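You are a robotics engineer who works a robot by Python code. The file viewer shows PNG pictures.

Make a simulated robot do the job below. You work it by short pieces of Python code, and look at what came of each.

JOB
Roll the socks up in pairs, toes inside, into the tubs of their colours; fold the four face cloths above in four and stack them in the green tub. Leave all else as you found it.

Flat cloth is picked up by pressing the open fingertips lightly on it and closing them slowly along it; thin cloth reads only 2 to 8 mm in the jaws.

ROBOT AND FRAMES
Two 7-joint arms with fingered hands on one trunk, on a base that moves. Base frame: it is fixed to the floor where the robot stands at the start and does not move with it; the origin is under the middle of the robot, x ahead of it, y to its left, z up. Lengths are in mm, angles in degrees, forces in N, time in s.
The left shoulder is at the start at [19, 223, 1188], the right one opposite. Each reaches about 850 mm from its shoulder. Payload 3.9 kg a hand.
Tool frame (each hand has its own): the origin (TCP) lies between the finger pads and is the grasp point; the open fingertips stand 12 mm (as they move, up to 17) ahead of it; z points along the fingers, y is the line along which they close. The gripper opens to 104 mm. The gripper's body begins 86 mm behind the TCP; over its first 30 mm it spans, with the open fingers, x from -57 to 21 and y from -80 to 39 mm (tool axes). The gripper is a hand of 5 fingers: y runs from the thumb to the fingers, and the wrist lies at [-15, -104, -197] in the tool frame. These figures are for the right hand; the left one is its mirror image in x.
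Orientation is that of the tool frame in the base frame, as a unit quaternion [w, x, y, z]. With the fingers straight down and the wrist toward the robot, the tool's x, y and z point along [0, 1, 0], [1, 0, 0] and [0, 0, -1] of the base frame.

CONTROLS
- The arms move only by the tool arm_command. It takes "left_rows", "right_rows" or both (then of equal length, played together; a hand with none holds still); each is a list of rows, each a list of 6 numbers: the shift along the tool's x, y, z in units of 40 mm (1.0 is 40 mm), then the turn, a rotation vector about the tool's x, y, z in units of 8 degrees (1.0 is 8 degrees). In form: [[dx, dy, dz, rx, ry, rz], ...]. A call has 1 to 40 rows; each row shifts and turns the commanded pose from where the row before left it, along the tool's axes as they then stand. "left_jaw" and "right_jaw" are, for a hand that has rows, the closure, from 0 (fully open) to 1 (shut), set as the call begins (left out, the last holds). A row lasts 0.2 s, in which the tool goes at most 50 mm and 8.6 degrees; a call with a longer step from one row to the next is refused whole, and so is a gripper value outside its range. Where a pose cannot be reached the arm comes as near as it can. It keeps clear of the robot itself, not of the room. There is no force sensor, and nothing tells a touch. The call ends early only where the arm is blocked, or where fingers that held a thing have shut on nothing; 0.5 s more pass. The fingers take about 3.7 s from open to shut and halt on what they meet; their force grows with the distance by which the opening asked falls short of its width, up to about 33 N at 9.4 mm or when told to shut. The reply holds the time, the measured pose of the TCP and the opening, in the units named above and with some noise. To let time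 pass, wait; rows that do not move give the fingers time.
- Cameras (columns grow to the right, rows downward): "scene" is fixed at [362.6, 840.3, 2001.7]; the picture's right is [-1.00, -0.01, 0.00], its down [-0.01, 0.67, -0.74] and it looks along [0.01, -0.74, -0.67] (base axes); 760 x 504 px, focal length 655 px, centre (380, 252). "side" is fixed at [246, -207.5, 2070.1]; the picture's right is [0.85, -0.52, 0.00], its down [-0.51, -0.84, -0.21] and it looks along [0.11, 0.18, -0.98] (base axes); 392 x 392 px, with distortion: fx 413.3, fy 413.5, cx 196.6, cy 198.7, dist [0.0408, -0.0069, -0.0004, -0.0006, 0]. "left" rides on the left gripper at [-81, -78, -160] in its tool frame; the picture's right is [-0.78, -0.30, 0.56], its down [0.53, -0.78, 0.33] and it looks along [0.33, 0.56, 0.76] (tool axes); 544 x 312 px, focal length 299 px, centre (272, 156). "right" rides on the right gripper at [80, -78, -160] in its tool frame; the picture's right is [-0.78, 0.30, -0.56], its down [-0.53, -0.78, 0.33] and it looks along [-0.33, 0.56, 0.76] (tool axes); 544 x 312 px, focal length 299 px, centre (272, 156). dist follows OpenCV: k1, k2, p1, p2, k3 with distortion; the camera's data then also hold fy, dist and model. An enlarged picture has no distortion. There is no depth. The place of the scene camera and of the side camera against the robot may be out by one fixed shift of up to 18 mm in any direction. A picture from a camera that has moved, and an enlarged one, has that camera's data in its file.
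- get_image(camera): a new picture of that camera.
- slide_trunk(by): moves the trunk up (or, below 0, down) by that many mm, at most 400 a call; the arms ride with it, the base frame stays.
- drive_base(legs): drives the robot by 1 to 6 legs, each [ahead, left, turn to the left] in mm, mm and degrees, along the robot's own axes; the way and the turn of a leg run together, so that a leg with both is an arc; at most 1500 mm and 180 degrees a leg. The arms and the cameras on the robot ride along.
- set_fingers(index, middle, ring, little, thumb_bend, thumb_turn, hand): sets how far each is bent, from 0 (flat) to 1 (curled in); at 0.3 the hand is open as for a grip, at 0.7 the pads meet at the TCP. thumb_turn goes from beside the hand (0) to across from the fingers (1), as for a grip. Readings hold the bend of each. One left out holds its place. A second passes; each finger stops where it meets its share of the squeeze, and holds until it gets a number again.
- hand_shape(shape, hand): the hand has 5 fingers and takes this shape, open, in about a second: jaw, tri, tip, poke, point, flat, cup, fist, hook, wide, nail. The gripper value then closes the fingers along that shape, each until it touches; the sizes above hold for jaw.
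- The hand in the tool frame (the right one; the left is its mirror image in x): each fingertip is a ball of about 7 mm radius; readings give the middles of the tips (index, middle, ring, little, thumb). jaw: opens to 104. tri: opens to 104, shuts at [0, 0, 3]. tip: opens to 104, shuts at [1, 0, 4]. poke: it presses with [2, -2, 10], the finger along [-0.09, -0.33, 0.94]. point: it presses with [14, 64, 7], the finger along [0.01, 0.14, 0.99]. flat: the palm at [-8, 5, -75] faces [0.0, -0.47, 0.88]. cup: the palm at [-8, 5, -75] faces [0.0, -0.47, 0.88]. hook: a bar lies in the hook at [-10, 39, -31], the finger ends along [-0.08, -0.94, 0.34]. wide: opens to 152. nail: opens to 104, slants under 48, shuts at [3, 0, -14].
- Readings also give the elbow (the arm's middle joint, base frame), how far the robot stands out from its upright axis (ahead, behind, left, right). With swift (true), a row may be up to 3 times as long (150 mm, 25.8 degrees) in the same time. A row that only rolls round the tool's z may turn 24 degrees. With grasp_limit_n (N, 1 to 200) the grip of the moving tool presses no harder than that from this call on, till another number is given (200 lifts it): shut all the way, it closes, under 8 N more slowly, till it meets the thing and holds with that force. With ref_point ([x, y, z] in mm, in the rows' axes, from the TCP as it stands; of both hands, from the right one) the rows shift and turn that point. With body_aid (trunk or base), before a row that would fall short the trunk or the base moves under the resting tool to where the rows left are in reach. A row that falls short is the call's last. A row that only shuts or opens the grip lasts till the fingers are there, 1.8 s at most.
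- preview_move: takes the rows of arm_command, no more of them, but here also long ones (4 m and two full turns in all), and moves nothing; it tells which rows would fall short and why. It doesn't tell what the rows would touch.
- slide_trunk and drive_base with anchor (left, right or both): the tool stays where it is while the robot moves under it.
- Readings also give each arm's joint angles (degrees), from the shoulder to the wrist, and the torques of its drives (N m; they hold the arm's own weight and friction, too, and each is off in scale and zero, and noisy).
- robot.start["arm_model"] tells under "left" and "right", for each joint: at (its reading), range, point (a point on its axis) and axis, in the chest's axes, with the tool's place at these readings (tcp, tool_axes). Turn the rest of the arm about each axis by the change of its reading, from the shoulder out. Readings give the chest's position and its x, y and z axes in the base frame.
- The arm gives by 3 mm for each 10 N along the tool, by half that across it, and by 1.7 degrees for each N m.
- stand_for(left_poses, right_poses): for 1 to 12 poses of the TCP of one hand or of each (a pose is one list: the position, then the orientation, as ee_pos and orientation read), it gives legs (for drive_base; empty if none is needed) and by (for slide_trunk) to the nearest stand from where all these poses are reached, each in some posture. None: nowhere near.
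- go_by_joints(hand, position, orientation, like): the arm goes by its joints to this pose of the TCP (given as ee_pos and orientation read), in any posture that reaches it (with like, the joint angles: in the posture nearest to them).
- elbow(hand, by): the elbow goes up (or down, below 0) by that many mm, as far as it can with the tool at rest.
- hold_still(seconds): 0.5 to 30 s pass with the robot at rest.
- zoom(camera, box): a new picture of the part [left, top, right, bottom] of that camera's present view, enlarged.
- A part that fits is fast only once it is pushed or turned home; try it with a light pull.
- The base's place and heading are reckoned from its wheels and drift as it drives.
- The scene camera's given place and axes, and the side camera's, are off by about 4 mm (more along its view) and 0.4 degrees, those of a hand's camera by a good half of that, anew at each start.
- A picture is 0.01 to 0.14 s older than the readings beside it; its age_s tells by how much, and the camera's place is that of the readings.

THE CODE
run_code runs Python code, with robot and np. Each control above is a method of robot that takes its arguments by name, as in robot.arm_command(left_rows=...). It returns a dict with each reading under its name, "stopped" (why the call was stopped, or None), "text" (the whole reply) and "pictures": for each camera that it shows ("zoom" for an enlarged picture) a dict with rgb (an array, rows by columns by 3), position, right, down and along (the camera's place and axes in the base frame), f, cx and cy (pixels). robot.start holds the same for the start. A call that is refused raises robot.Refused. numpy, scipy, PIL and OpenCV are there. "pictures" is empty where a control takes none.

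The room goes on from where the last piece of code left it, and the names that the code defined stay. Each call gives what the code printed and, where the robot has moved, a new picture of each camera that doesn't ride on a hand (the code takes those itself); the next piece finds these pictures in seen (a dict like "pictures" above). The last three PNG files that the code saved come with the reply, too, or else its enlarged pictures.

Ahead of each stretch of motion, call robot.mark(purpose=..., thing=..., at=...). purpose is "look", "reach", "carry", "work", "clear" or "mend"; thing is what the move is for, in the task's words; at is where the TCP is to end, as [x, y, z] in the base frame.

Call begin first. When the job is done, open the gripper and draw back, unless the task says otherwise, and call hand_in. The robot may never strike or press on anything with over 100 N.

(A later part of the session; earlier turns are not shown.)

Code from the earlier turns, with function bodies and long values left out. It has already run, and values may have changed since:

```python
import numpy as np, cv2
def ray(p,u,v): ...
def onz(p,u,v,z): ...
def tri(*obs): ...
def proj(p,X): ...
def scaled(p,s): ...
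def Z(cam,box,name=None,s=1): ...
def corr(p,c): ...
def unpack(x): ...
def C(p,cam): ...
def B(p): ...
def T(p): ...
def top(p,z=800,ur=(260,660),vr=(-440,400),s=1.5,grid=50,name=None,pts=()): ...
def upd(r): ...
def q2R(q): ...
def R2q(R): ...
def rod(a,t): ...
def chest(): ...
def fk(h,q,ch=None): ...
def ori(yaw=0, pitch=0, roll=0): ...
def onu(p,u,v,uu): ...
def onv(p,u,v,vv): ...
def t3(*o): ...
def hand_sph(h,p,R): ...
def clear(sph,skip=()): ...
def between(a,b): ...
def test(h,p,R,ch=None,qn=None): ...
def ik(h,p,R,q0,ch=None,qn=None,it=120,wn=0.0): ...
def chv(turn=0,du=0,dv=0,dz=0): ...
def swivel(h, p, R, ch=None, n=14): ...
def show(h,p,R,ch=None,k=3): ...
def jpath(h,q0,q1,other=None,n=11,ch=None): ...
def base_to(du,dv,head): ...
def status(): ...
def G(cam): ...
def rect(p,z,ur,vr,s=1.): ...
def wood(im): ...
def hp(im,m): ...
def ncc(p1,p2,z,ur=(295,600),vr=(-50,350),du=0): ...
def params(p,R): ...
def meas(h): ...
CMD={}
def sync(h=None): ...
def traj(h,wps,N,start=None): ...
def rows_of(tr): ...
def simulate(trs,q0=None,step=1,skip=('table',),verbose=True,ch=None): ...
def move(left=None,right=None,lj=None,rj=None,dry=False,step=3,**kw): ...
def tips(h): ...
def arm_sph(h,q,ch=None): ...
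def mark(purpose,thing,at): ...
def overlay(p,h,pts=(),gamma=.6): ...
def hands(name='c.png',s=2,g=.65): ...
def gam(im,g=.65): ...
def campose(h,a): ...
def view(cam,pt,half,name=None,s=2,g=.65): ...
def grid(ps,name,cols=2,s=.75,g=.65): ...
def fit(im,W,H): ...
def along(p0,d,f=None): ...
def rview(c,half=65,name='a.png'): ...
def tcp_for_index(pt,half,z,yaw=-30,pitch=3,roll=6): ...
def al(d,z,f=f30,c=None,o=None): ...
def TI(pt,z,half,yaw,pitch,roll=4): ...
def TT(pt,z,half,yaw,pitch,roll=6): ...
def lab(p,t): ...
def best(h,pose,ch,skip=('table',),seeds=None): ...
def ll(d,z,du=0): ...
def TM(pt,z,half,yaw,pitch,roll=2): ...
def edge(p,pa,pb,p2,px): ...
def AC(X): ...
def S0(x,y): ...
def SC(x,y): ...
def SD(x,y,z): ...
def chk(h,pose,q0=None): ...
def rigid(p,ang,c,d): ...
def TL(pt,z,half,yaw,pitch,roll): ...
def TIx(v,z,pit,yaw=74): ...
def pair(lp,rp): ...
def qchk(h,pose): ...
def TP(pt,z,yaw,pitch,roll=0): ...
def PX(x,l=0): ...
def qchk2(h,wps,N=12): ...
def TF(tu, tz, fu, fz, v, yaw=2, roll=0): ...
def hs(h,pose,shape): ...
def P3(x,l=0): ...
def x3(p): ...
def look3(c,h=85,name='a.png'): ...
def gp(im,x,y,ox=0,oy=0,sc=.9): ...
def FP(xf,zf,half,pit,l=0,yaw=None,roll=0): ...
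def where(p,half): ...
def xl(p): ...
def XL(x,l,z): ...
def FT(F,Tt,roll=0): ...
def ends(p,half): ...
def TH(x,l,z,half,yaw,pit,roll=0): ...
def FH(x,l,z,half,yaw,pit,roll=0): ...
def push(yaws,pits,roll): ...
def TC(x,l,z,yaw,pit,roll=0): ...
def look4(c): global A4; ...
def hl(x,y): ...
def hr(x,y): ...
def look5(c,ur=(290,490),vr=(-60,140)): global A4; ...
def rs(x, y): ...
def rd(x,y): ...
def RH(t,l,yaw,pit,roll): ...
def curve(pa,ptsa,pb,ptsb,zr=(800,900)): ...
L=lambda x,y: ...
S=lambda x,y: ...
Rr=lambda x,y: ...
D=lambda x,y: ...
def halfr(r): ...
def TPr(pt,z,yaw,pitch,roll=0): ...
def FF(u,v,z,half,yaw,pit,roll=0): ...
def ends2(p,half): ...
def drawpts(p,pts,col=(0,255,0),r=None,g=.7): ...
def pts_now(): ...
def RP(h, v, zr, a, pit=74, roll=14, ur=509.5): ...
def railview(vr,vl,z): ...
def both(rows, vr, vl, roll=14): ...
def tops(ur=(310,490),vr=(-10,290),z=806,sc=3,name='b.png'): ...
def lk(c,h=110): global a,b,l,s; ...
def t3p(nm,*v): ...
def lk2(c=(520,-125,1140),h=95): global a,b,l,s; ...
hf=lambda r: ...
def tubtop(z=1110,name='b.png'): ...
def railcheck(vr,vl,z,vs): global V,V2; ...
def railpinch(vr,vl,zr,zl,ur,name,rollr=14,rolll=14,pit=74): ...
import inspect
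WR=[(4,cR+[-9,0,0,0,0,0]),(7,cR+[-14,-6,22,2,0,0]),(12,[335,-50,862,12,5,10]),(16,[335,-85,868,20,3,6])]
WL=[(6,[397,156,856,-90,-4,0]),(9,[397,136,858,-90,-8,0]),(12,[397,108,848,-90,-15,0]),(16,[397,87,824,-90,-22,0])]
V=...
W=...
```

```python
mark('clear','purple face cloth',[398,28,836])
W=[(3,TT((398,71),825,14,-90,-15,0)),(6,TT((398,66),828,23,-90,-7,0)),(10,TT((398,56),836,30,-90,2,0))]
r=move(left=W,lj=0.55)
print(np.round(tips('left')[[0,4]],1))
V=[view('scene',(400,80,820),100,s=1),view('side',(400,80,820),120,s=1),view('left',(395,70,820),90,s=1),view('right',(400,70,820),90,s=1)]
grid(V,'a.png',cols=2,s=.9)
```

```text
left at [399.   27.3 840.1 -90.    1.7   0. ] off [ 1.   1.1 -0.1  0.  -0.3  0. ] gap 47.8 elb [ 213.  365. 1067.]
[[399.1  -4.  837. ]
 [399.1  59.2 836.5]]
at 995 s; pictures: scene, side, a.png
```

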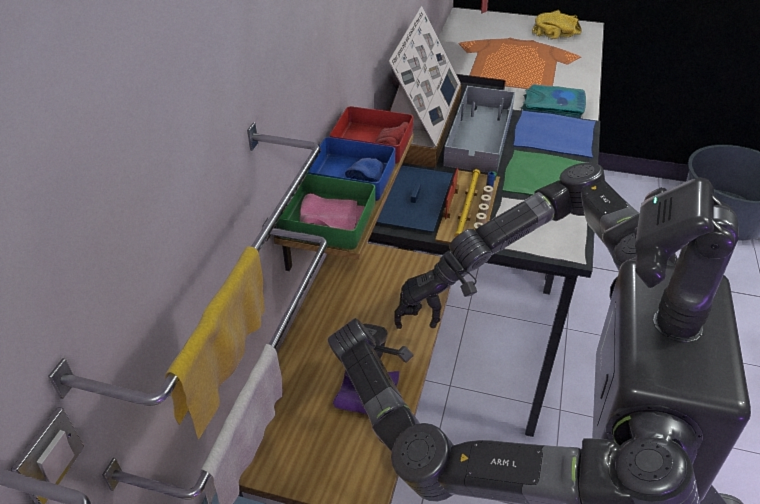

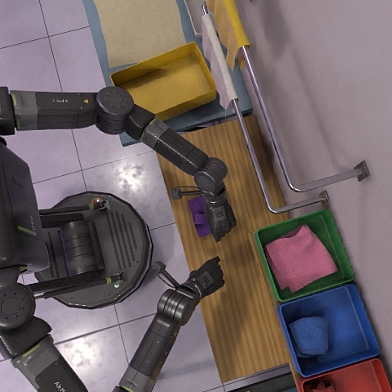

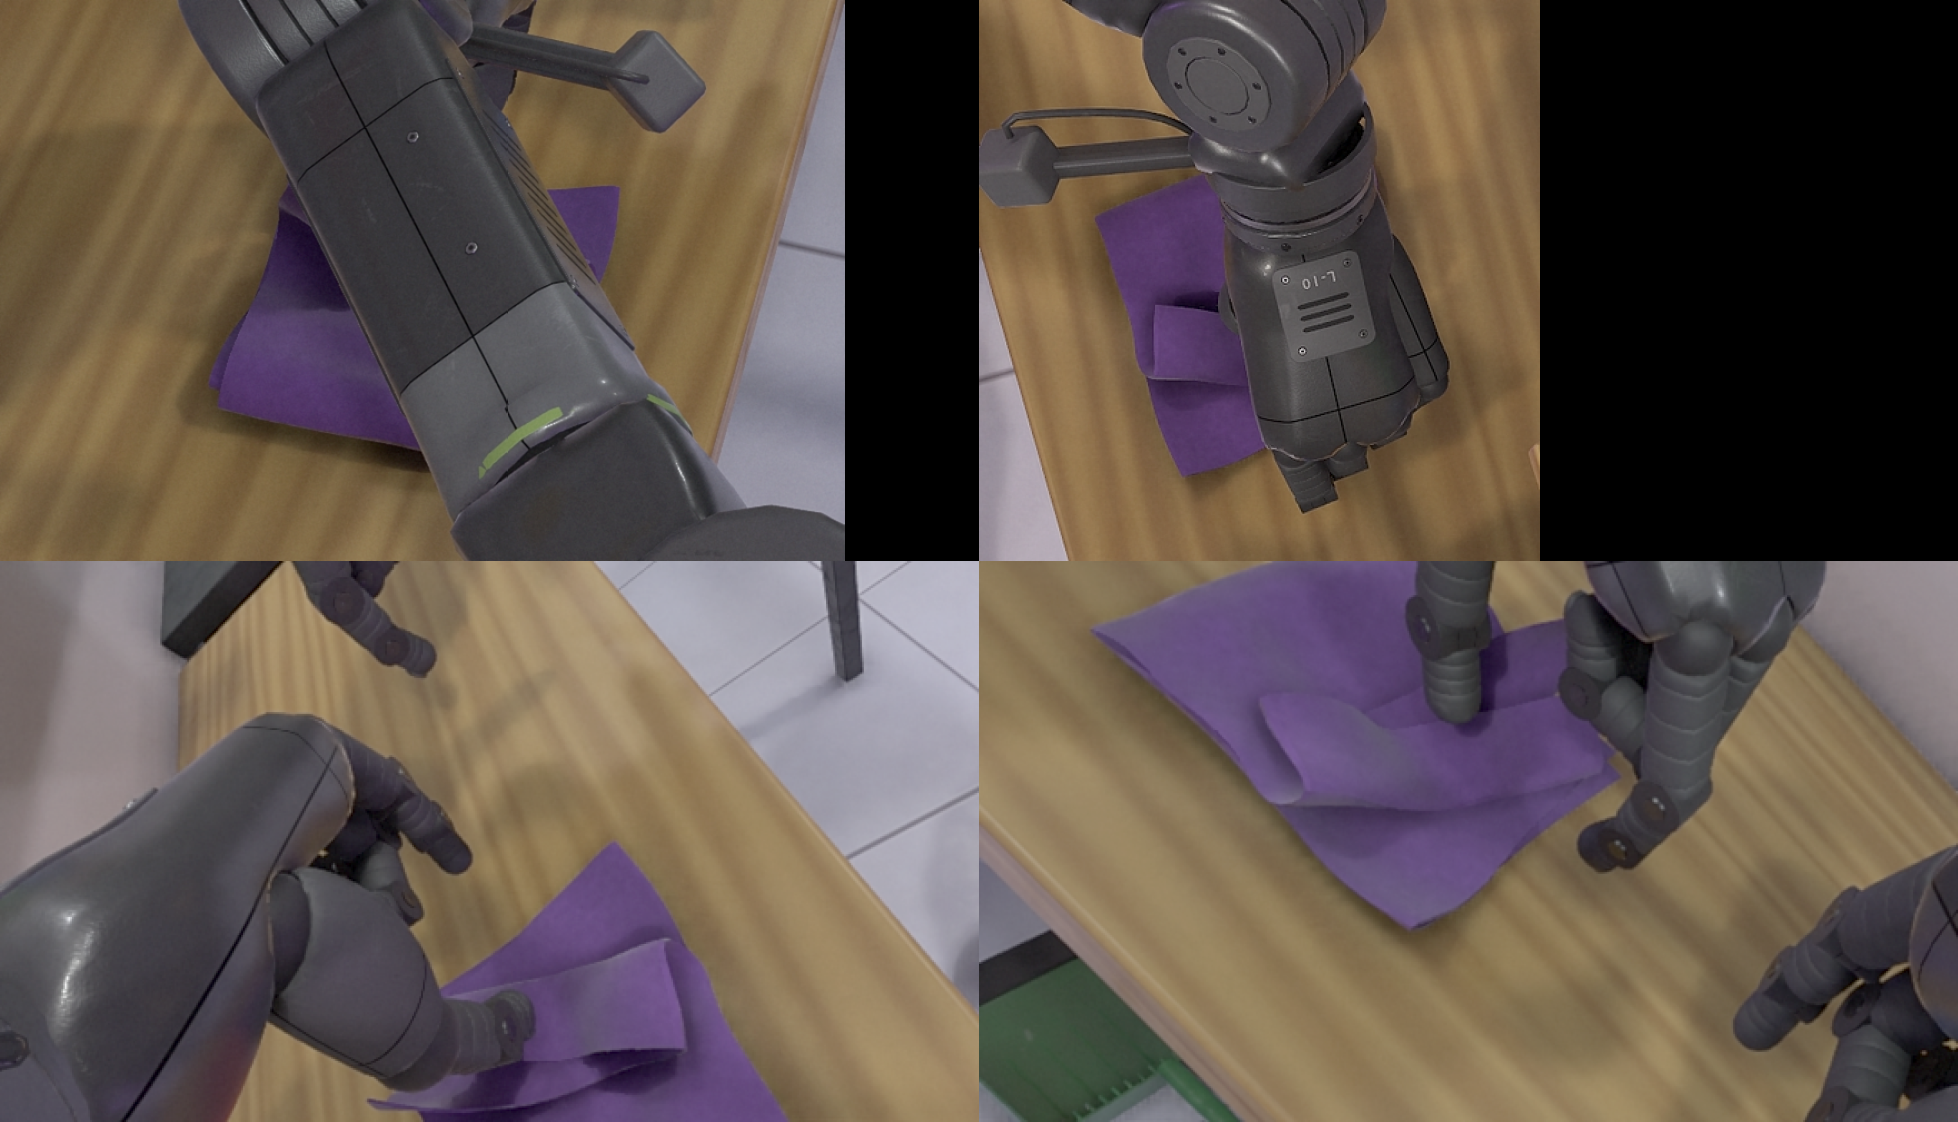

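```python
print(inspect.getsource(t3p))
V=[view('scene',(400,70,820),80,s=1),view('side',(390,70,820),80,s=1),view('left',(395,70,820),60,s=1),view('right',(400,60,820),65,s=1)]
grid(V,'a.png',cols=2,s=.9);a,s,l,b=V
print([v['rgb'].shape for v in V])
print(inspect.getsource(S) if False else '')
for f in (S,D,L,Rr): print(f(100,100) if True else '')
```

```text
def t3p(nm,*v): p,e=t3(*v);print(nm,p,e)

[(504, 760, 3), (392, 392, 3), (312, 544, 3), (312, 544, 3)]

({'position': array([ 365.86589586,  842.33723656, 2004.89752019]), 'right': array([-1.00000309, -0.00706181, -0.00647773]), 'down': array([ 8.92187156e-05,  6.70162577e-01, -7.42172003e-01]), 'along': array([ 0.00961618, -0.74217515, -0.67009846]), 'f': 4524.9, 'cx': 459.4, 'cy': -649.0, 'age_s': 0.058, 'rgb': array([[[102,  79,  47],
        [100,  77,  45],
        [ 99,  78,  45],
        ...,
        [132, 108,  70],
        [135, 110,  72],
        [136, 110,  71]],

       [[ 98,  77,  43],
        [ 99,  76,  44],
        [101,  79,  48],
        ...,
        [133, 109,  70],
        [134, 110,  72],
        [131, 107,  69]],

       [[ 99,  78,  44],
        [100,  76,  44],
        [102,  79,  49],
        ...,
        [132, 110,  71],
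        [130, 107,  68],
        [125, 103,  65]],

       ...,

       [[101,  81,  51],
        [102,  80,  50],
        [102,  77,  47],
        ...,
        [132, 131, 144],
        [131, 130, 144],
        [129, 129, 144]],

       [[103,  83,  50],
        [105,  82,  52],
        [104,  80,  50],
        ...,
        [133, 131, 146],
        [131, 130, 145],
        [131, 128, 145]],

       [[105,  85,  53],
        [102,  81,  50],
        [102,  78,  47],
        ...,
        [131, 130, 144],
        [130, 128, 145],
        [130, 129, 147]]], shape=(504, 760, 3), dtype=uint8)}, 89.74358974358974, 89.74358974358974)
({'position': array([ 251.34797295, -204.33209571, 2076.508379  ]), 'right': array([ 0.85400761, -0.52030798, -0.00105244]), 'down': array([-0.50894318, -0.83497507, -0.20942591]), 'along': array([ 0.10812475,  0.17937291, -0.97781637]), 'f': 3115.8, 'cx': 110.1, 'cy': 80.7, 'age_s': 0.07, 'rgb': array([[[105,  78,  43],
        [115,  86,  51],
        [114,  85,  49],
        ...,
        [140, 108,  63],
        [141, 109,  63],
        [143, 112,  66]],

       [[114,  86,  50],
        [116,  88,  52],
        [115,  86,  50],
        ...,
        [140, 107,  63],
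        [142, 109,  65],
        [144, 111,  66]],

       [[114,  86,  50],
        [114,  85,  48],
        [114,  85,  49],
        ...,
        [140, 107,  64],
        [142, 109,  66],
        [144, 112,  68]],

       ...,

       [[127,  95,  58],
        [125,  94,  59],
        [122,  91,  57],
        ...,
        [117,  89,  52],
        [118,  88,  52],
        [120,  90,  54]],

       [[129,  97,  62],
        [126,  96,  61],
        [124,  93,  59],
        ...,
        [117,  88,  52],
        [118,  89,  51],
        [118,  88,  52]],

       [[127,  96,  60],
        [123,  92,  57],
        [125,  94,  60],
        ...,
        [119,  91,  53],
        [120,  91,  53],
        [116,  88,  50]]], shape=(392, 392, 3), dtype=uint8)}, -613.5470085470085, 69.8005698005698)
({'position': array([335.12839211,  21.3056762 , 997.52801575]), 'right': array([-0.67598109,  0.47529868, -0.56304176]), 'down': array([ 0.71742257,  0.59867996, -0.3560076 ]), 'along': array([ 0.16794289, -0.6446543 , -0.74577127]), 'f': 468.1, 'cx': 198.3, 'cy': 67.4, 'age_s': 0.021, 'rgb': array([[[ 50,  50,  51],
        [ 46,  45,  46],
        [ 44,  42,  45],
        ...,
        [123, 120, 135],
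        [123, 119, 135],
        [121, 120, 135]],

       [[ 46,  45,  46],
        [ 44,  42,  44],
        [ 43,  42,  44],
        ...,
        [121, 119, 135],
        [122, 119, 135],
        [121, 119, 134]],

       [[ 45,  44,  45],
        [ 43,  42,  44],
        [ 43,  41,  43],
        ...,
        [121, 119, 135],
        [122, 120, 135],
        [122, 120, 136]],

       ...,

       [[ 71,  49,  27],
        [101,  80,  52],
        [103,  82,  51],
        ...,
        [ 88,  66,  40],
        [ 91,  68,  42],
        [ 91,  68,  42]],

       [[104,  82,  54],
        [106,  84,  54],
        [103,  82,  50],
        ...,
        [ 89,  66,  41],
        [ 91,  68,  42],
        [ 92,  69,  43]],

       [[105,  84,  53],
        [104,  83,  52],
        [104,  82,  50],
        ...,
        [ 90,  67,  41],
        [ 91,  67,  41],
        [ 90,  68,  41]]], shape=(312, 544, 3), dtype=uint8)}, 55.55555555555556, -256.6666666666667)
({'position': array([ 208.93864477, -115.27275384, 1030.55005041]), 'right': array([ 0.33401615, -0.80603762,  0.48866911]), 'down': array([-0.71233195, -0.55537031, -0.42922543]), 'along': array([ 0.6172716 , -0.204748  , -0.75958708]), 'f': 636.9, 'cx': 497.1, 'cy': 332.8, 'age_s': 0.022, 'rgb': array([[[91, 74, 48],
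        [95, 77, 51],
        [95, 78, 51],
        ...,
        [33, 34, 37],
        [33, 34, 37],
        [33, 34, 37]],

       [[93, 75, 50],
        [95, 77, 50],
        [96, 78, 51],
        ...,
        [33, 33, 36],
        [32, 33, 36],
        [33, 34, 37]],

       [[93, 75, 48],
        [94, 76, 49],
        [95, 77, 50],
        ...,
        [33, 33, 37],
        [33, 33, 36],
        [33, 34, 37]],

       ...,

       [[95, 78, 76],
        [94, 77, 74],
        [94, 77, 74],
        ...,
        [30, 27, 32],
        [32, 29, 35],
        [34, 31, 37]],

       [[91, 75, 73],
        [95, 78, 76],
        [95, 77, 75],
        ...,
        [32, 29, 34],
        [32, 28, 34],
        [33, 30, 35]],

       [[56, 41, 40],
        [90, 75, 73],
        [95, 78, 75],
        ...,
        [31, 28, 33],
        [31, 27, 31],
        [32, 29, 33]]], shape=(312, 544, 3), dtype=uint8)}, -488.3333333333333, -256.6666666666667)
at 995 s; pictures: a.png
```

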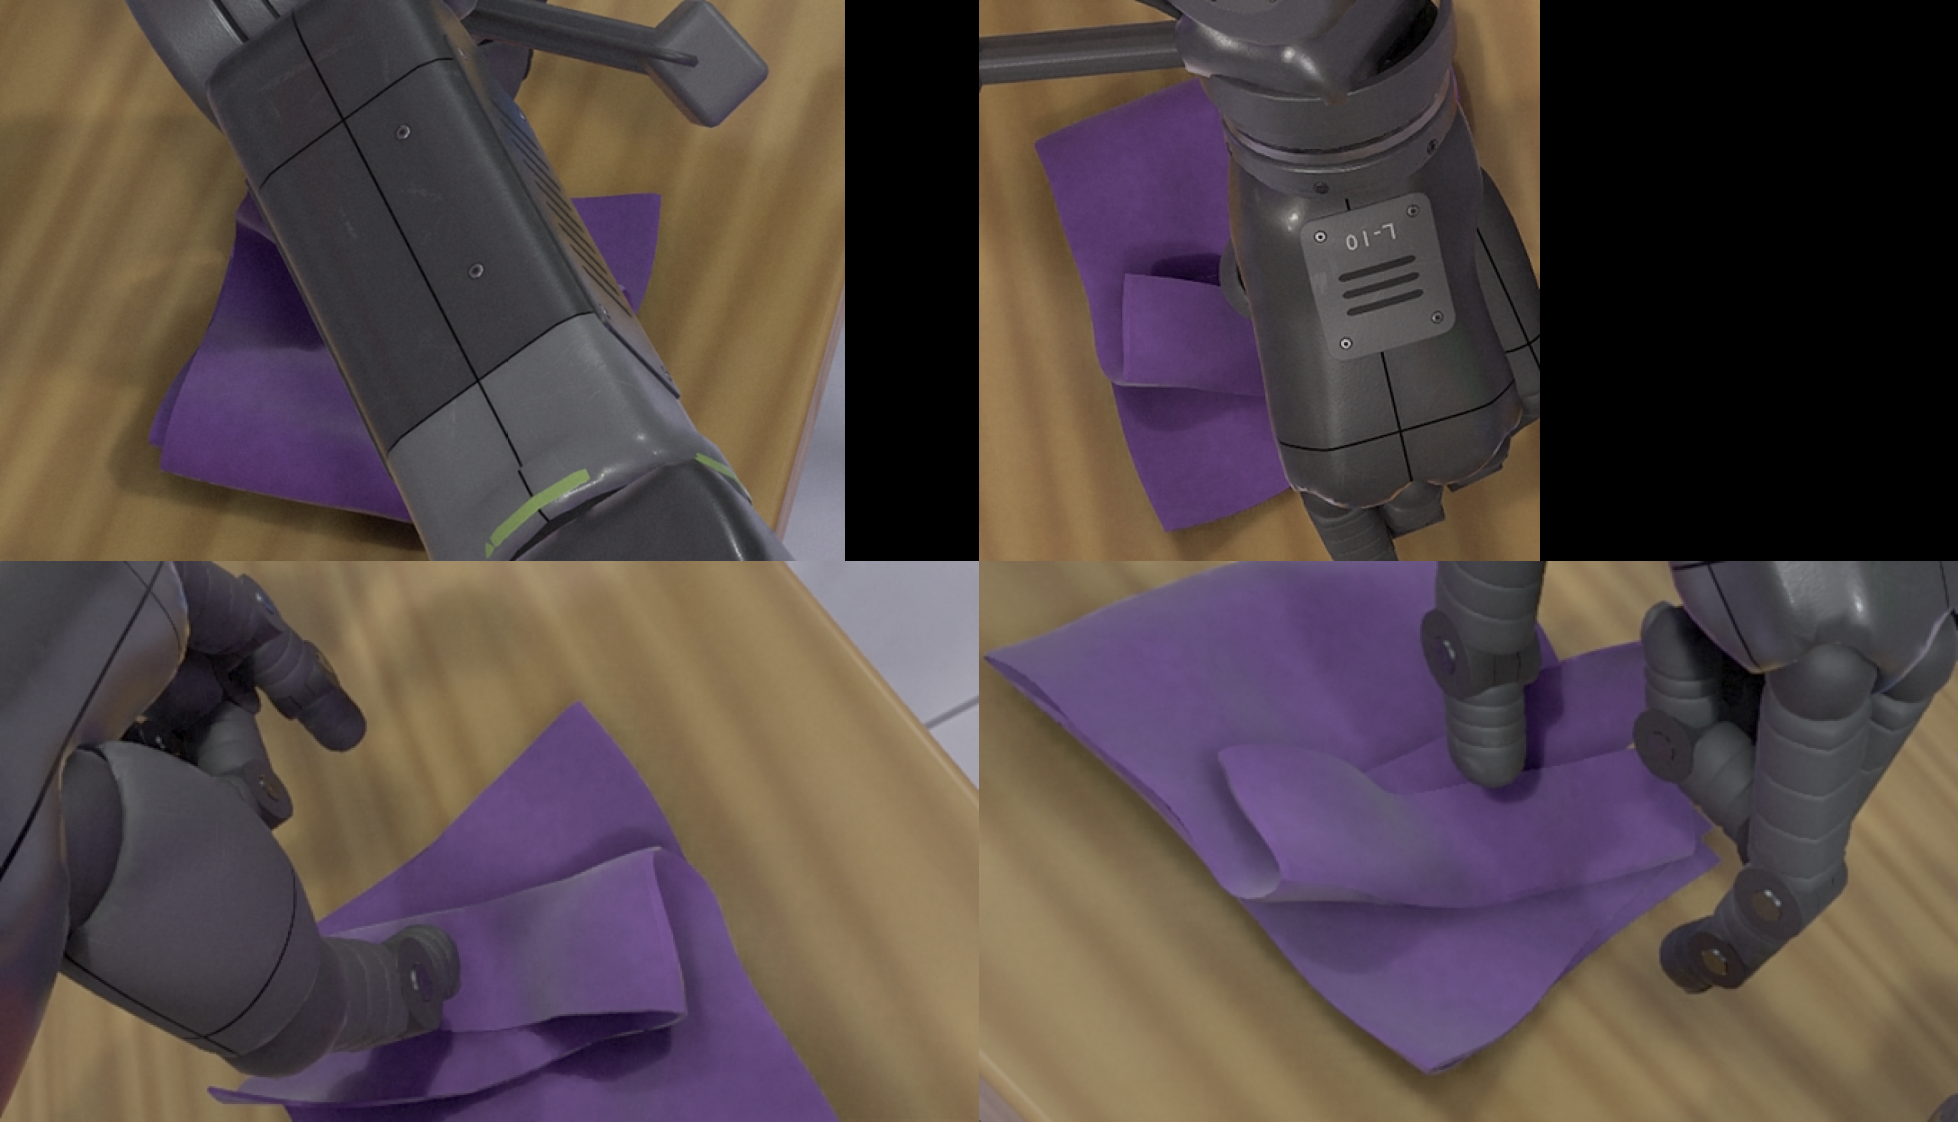

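```python
t3p('flap F1 corner',D(1125,274),L(686,1013),Rr(1221,748))
t3p('bottom F1 corner',D(1168,531),L(580,702),Rr(1432,1074))
t3p('dbl corner',D(1036,143),Rr(986,657))
t3p('apex F1',D(1118,385),L(660,850),Rr(1255,895))
t3p('inner edge mid',L(540,1020),Rr(1400,794))
t3p('outer hem corner',L(208,1088),Rr(1660,640))
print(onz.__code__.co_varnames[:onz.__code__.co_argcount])
for z in(815,825,835):
    print(z,[np.round(onz(*L(*q),z),0) for q in[(208,1088),(420,1100),(560,1055),(450,1030)]])
```

```text
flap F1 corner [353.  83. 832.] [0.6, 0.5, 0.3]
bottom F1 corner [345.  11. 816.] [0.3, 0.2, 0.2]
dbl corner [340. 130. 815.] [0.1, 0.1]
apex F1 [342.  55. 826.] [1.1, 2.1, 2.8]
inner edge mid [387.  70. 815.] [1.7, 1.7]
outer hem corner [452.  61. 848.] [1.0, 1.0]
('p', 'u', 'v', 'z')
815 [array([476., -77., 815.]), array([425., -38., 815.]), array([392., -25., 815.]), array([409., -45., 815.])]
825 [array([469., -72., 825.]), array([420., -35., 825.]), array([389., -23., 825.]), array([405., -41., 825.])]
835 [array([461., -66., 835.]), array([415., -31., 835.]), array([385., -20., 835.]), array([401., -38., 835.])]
at 995 s; pictures: none, as the robot has not moved
```

```python
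H=31.5
W=[(2,TT((392,72),843,H,-90,7,0)),(5,TT((378,96),838,H,-90,14,0)),(7,TT((373,96),824,H,-90,18,0)),(11,TT((373,68),825,H,-90,20,0)),(14,TT((373,48),830,H,-90,20,0)),(17,TT((373,30),836,H,-90,20,0))]
trs=move(left=W,dry=True,step=3)
```

```text
max step 11.4 3.1
 0 l [ 69  -1 -78  53  93 -56 -48] e0 [(35, 'lowcloth', 'wrist'), (109, 'tray', 'elb')] | (36, 'fm', 'fm')
 3 l [ 65   8 -75  64  95 -53 -49] e0 [(46, 'lowcloth', 'wrist'), (89, 'tray', 'elb')] | (57, 'fm', 'fm')
 6 l [ 60  14 -71  70  99 -50 -55] e0 [(59, 'lowcloth', 'wrist'), (68, 'tray', 'fore')] | (78, 'fm', 'fm')
 9 l [ 58  13 -70  68 101 -48 -59] e0 [(58, 'tray', 'fore'), (64, 'lowcloth', 'wrist')] | (72, 'fm', 'fm')
12 l [ 58   9 -70  66 100 -48 -58] e0 [(59, 'tray', 'fore'), (64, 'lowcloth', 'wrist')] | (48, 'fm', 'fm')
15 l [ 59   7 -71  64  99 -47 -57] e0 [(62, 'lowcloth', 'wrist'), (64, 'tray', 'elb')] | (27, 'fm', 'fm')
17 l [ 60   5 -71  63  99 -47 -56] e0 [(62, 'lowcloth', 'wrist'), (65, 'tray', 'elb')] | (17, 'fm', 'fm')
every row is in reach
left fingertips at the last pose, as now bent (base frame): [[354.0, -125.0, 857.0], [376.0, -79.0, 893.0], [393.0, -78.0, 899.0], [404.0, -78.0, 906.0], [370.0, -68.0, 836.0]]
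at 995 s; pictures: scene, side
```

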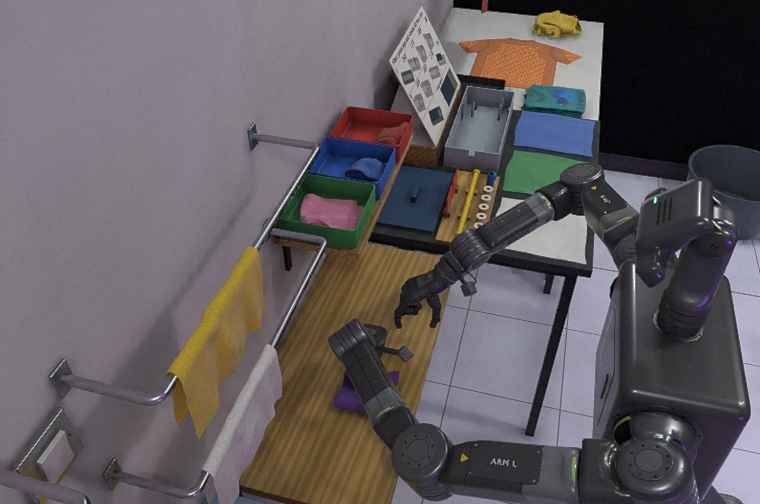

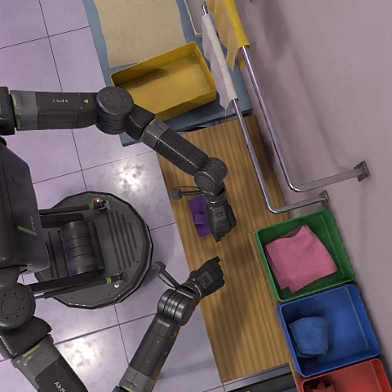

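```python
mark('work','purple face cloth',W[-2][1])
r=move(left=W[:-1])
print(np.round(tips('left')[[0,4]],1))
V=[view('scene',(400,70,820),80,s=1),view('side',(390,70,820),80,s=1),view('left',(395,70,820),60,s=1),view('right',(400,60,820),65,s=1)]
grid(V,'a.png',cols=2,s=.9);a,s,l,b=V
```

```text
left at [ 3.740e+02  2.080e+01  8.437e+02 -8.980e+01  1.960e+01 -1.000e-01] off [ 1.   1.3 -0.1  0.2 -0.4 -0.1] gap 47.8 elb [ 190.  416. 1020.]
[[374.   -9.9 850.4]
 [374.   50.1 830.5]]
at 998 s; pictures: scene, side, a.png
```

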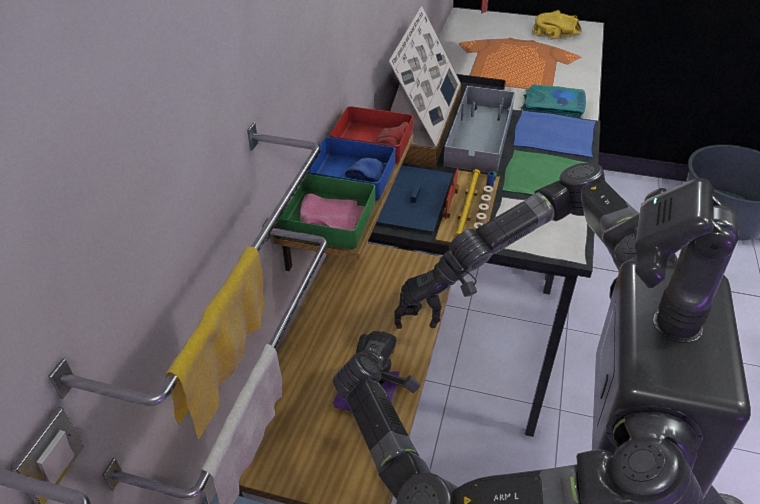

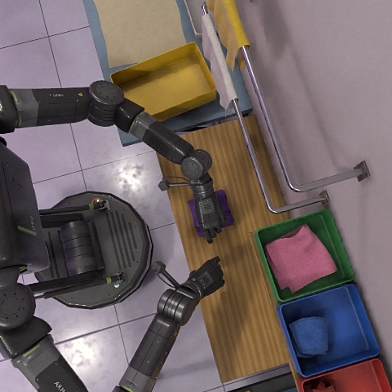

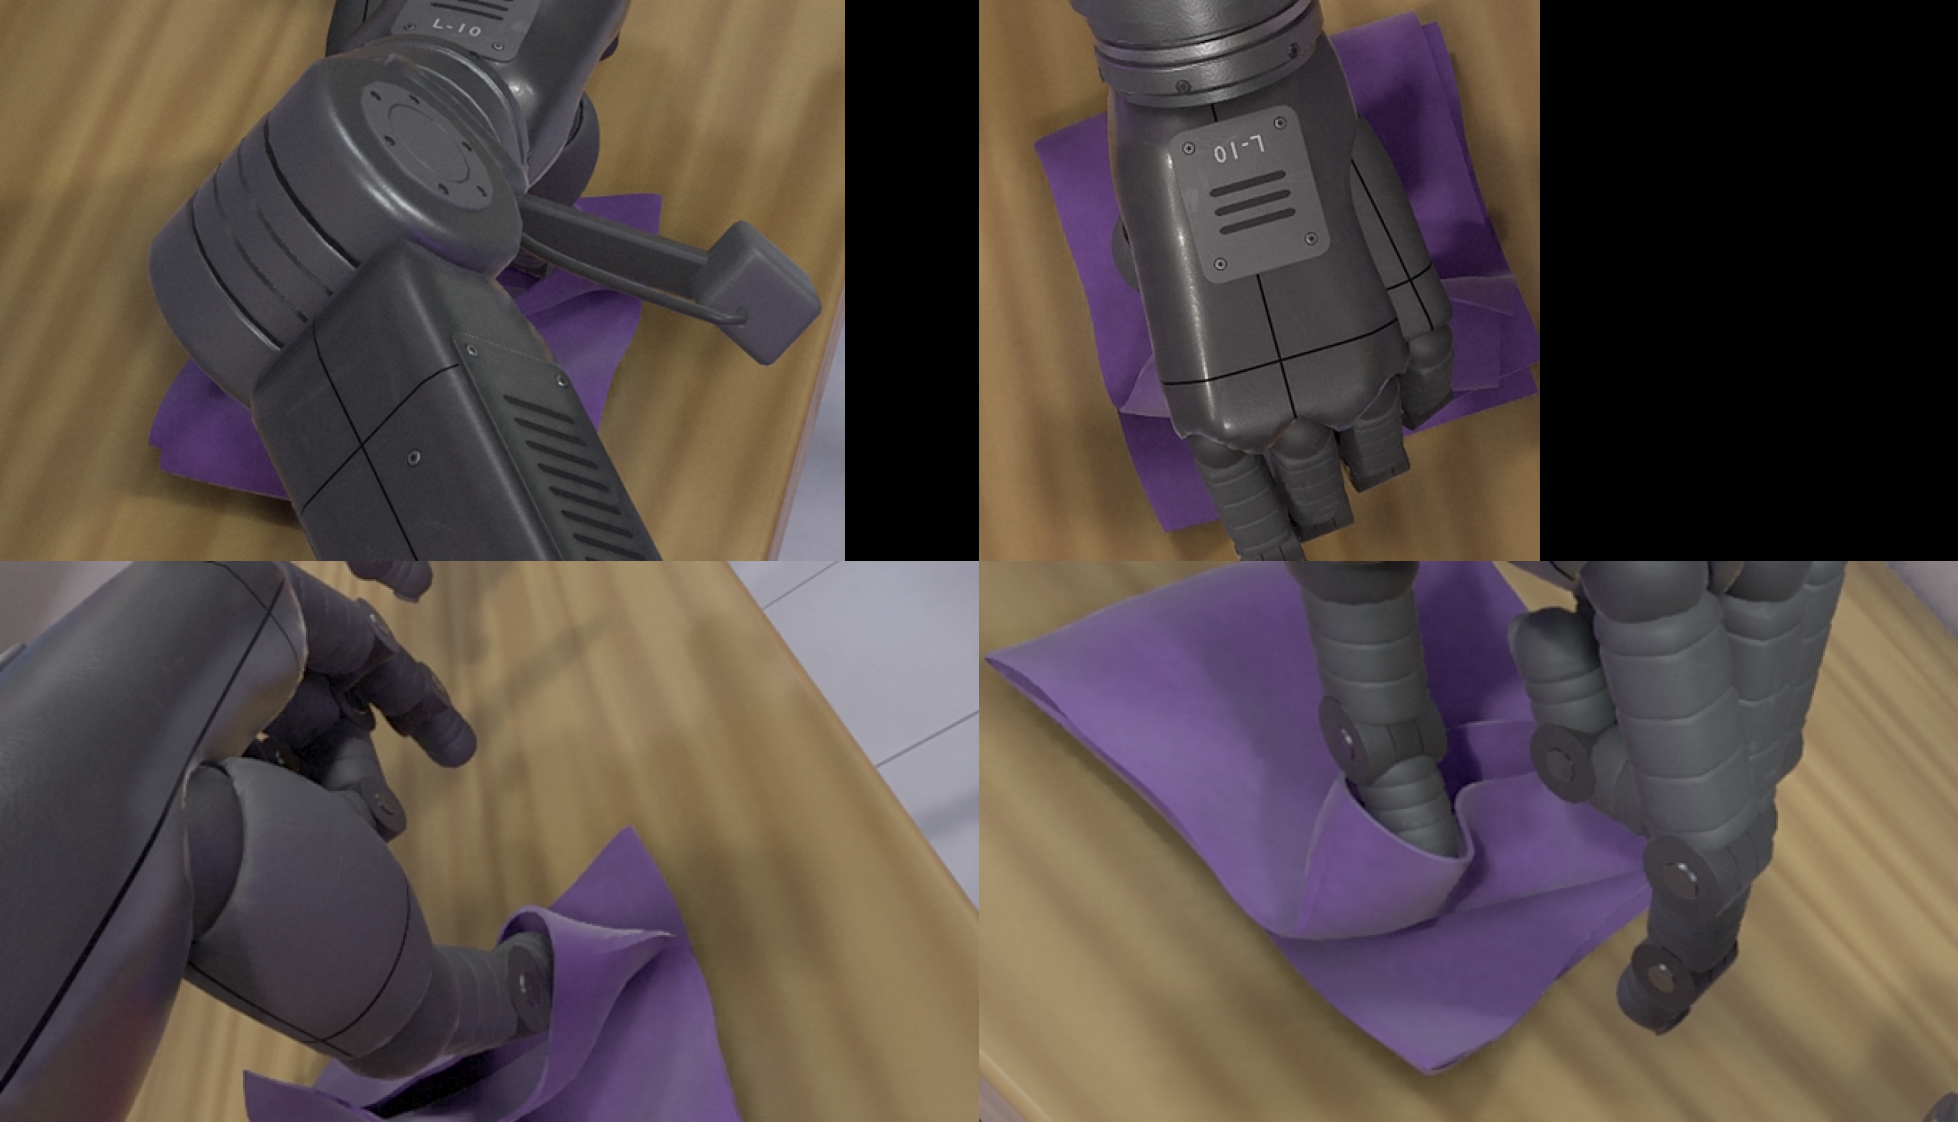

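```python
W=[(3,TT((365,40),836,H,-90,20,0)),(6,TT((358,26),838,H,-90,20,0))]
mark('work','purple face cloth',W[-1][1])
cR=CMD['right'].copy()
r=move(left=W,right=[(6,cR+[0,-22,0,0,0,0])])
print(np.round(tips('left')[[0,4]],1))
V=[view('scene',(400,70,820),80,s=1),view('side',(390,70,820),90,s=1),view('left',(385,60,820),60,s=1),view('right',(400,60,820),70,s=1)]
grid(V,'a.png',cols=2,s=.9);a,s,l,b=V
```

```text
left at [ 3.585e+02 -1.100e+00  8.520e+02 -9.000e+01  1.980e+01 -1.000e-01] off [ 0.5  1.4  0.2  0.  -0.2 -0.1] gap 47.8 elb [ 191.  408. 1022.]
right at [ 335.3 -108.1  868.1   20.     3.1    6. ] off [ 0.3 -1.1  0.1  0.   0.1 -0. ] gap 63.4 elb [  10. -365. 1128.]
[[358.5 -31.9 858.8]
 [358.6  28.1 838.7]]
at 1000 s; pictures: scene, side, a.png
```

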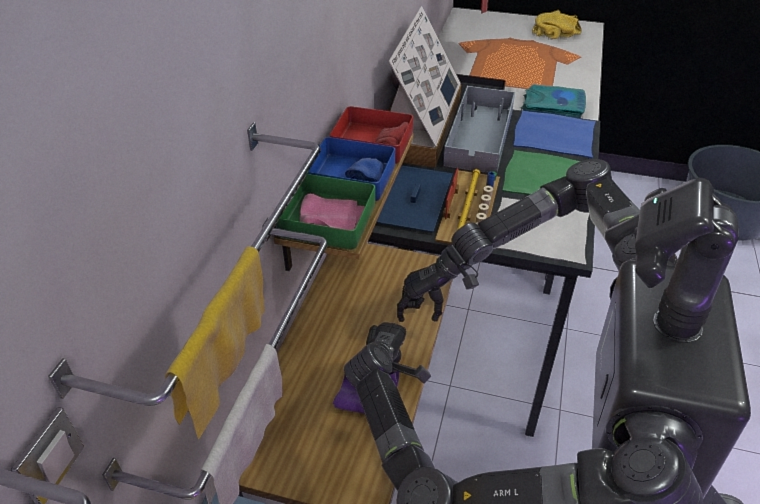

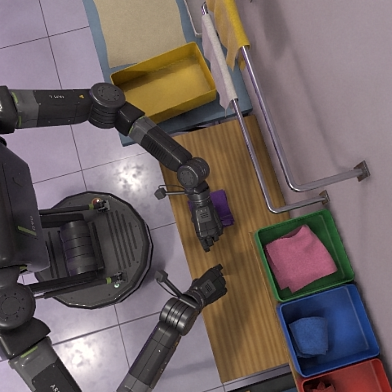

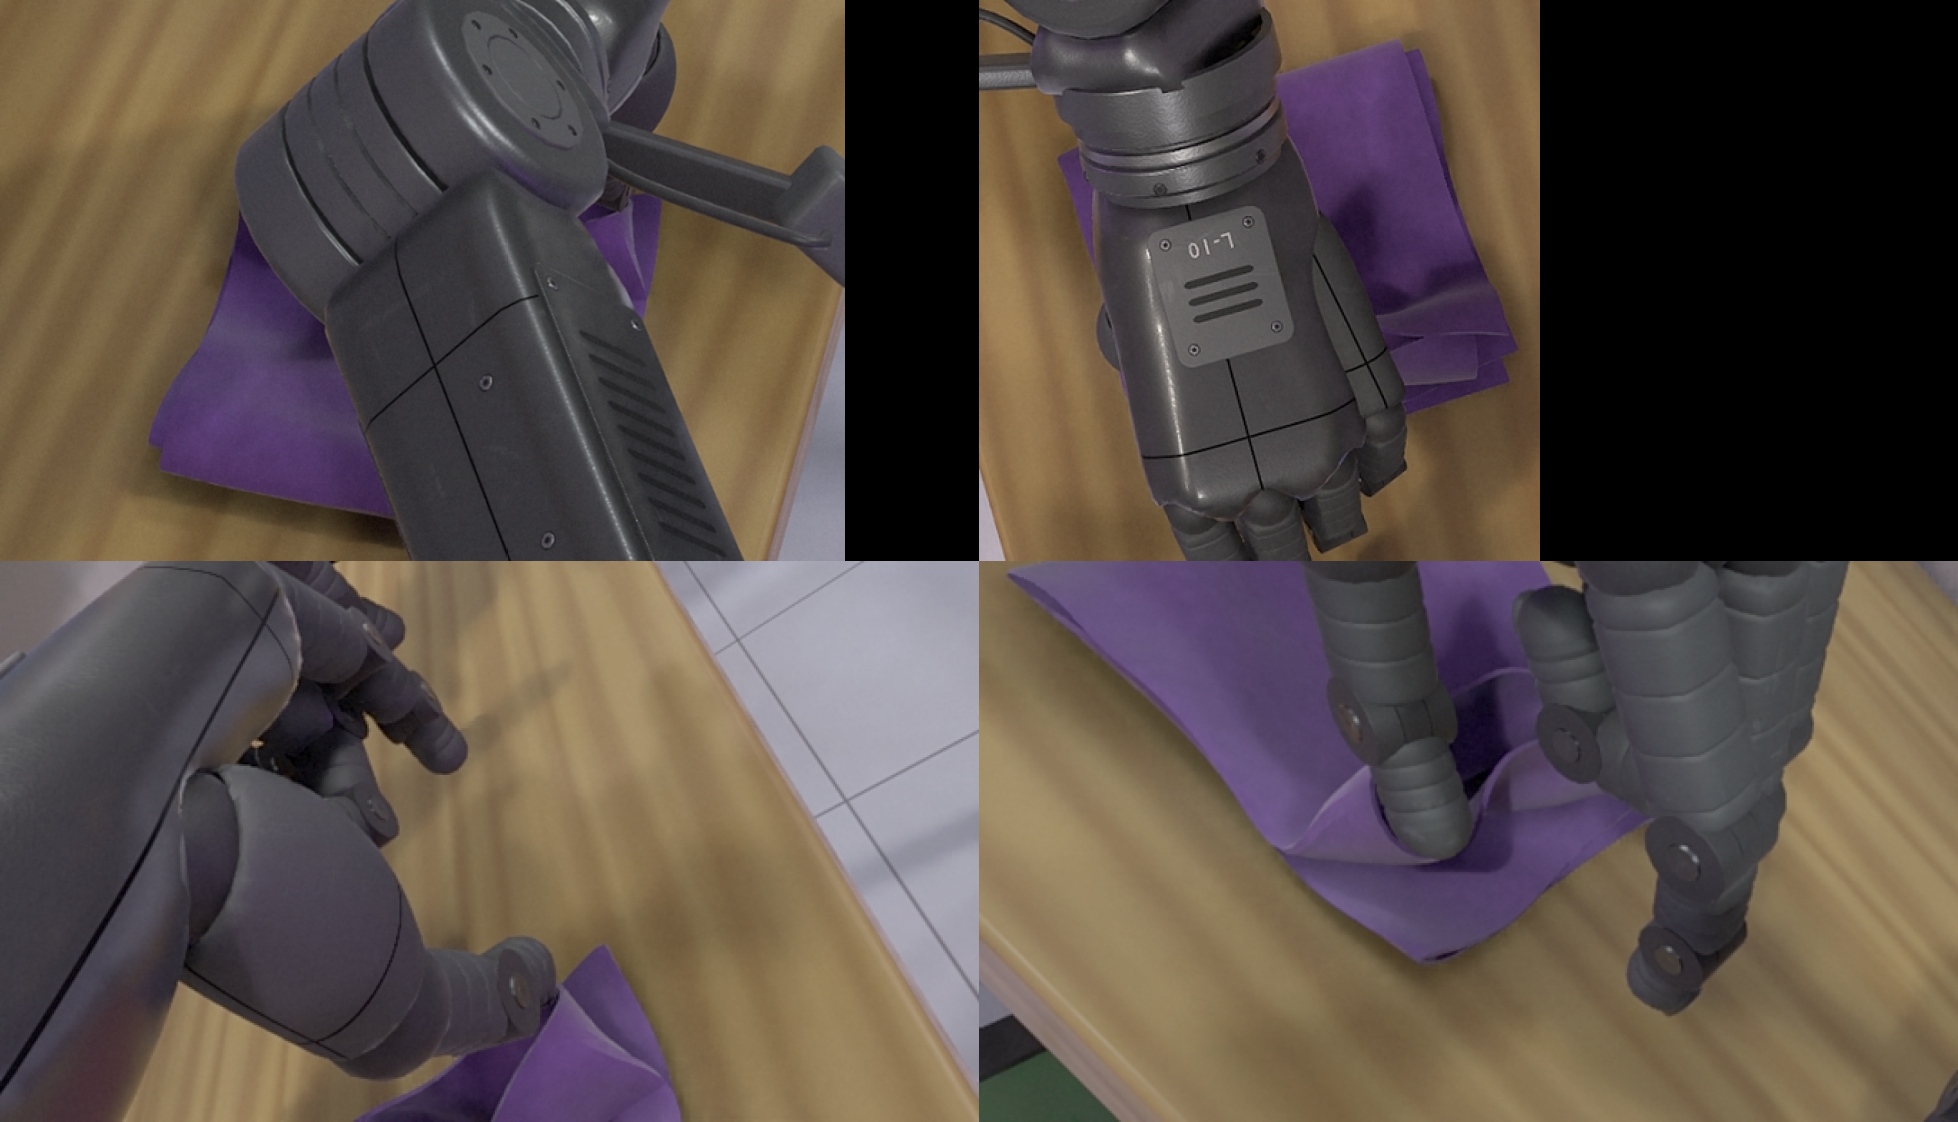

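```python
V=[view('scene',(355,35,830),40,s=1),view('side',(420,50,820),55,s=1),view('left',(360,45,825),50,s=1),view('right',(365,35,830),40,s=1)]
grid(V,'a.png',cols=2,s=.9);a,s,l,b=V
```

```text
at 1000 s; pictures: a.png
```

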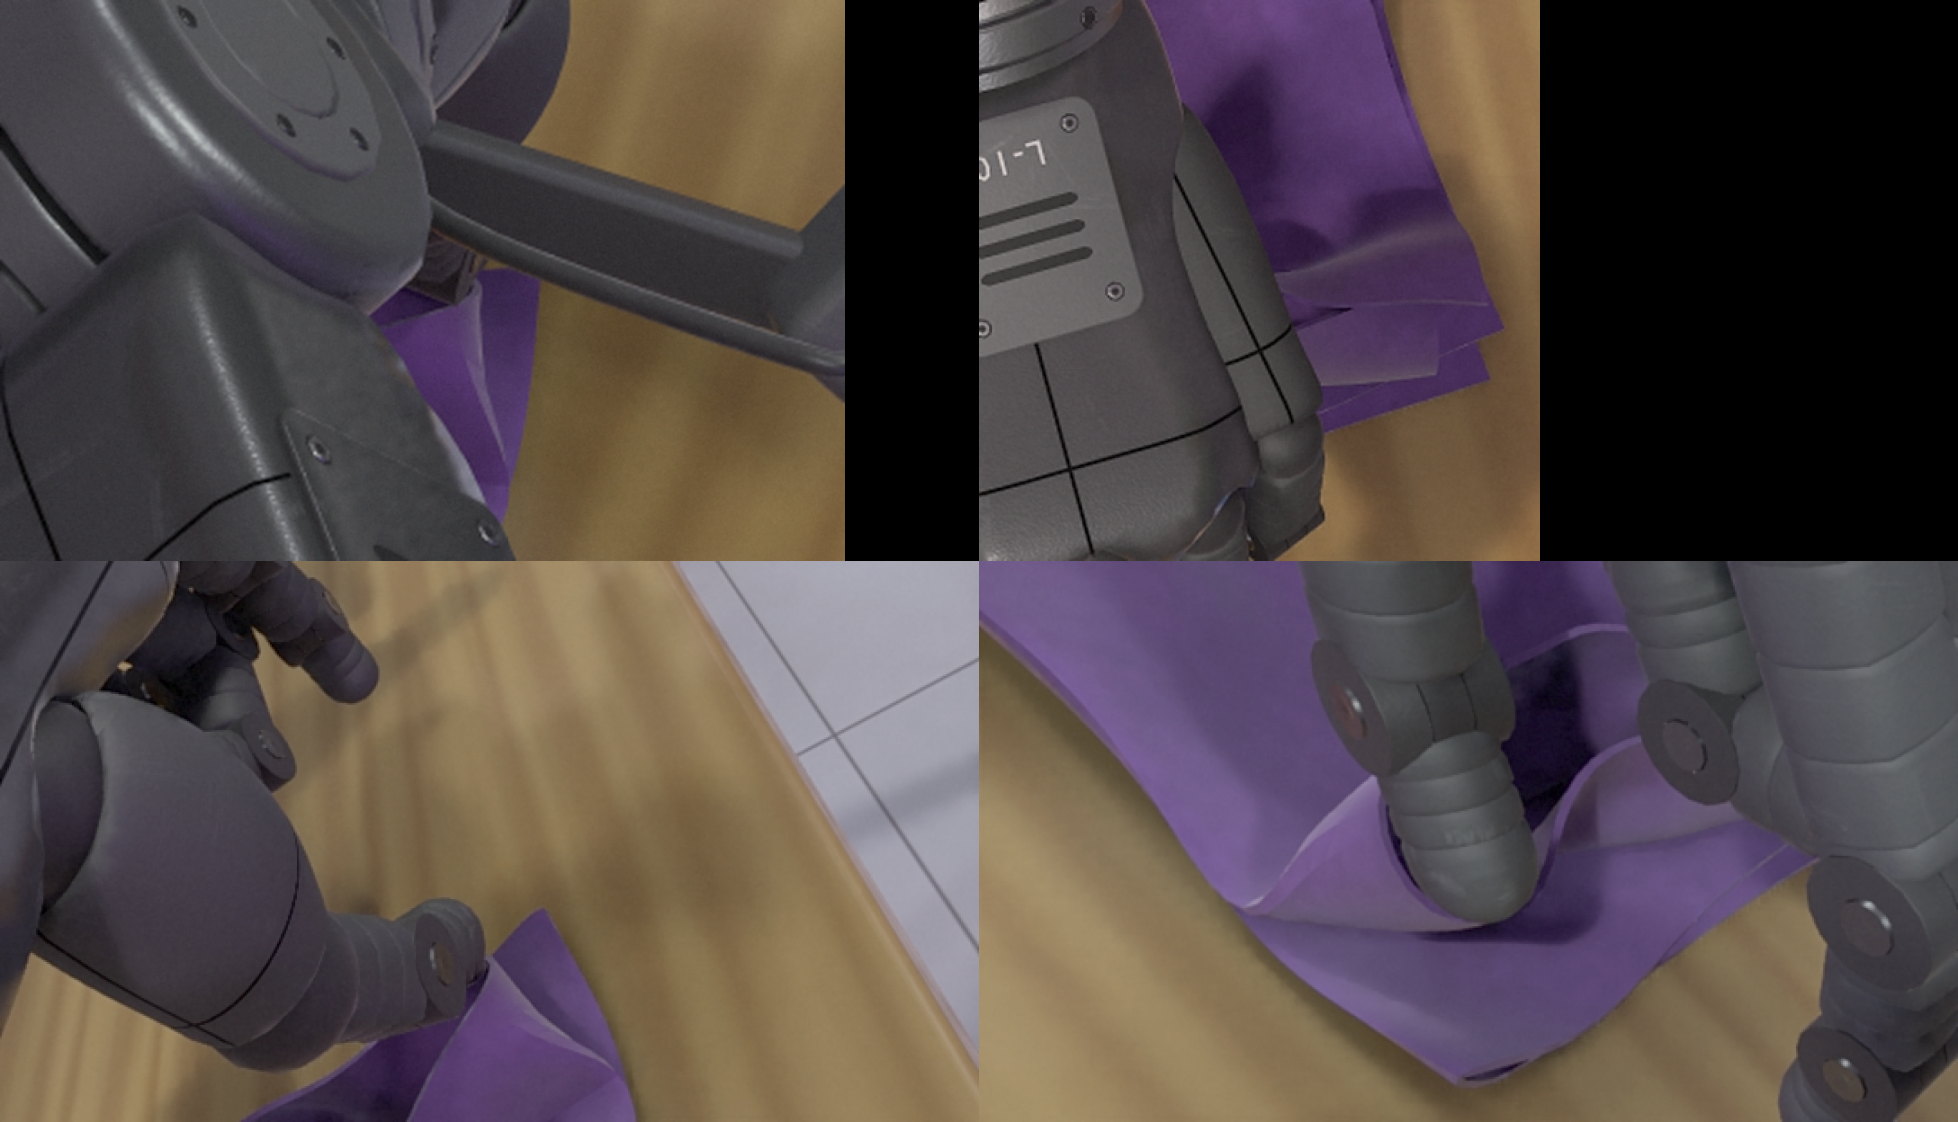

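```python
W=[(2,TT((360,28),854,H,-90,20,0)),(5,TT((378,62),866,H,-90,20,0)),(7,TT((386,82),856,H,-90,20,0))]
mark('reach','purple face cloth',W[-1][1])
r=move(left=W)
print(np.round(tips('left')[[0,4]],1))
V=[view('scene',(400,70,820),80,s=1),view('side',(390,70,820),90,s=1),view('left',(385,60,820),65,s=1),view('right',(395,55,820),65,s=1)]
grid(V,'a.png',cols=2,s=.9);a,s,l,b=V
```

```text
left at [ 3.870e+02  5.490e+01  8.693e+02 -8.980e+01  1.980e+01 -2.000e-01] off [ 1.   1.4 -0.5  0.2 -0.2 -0.2] gap 47.8 elb [ 192.  441. 1032.]
[[387.1  24.2 876.1]
 [387.   84.1 856. ]]
at 1002 s; pictures: scene, side, a.png
```

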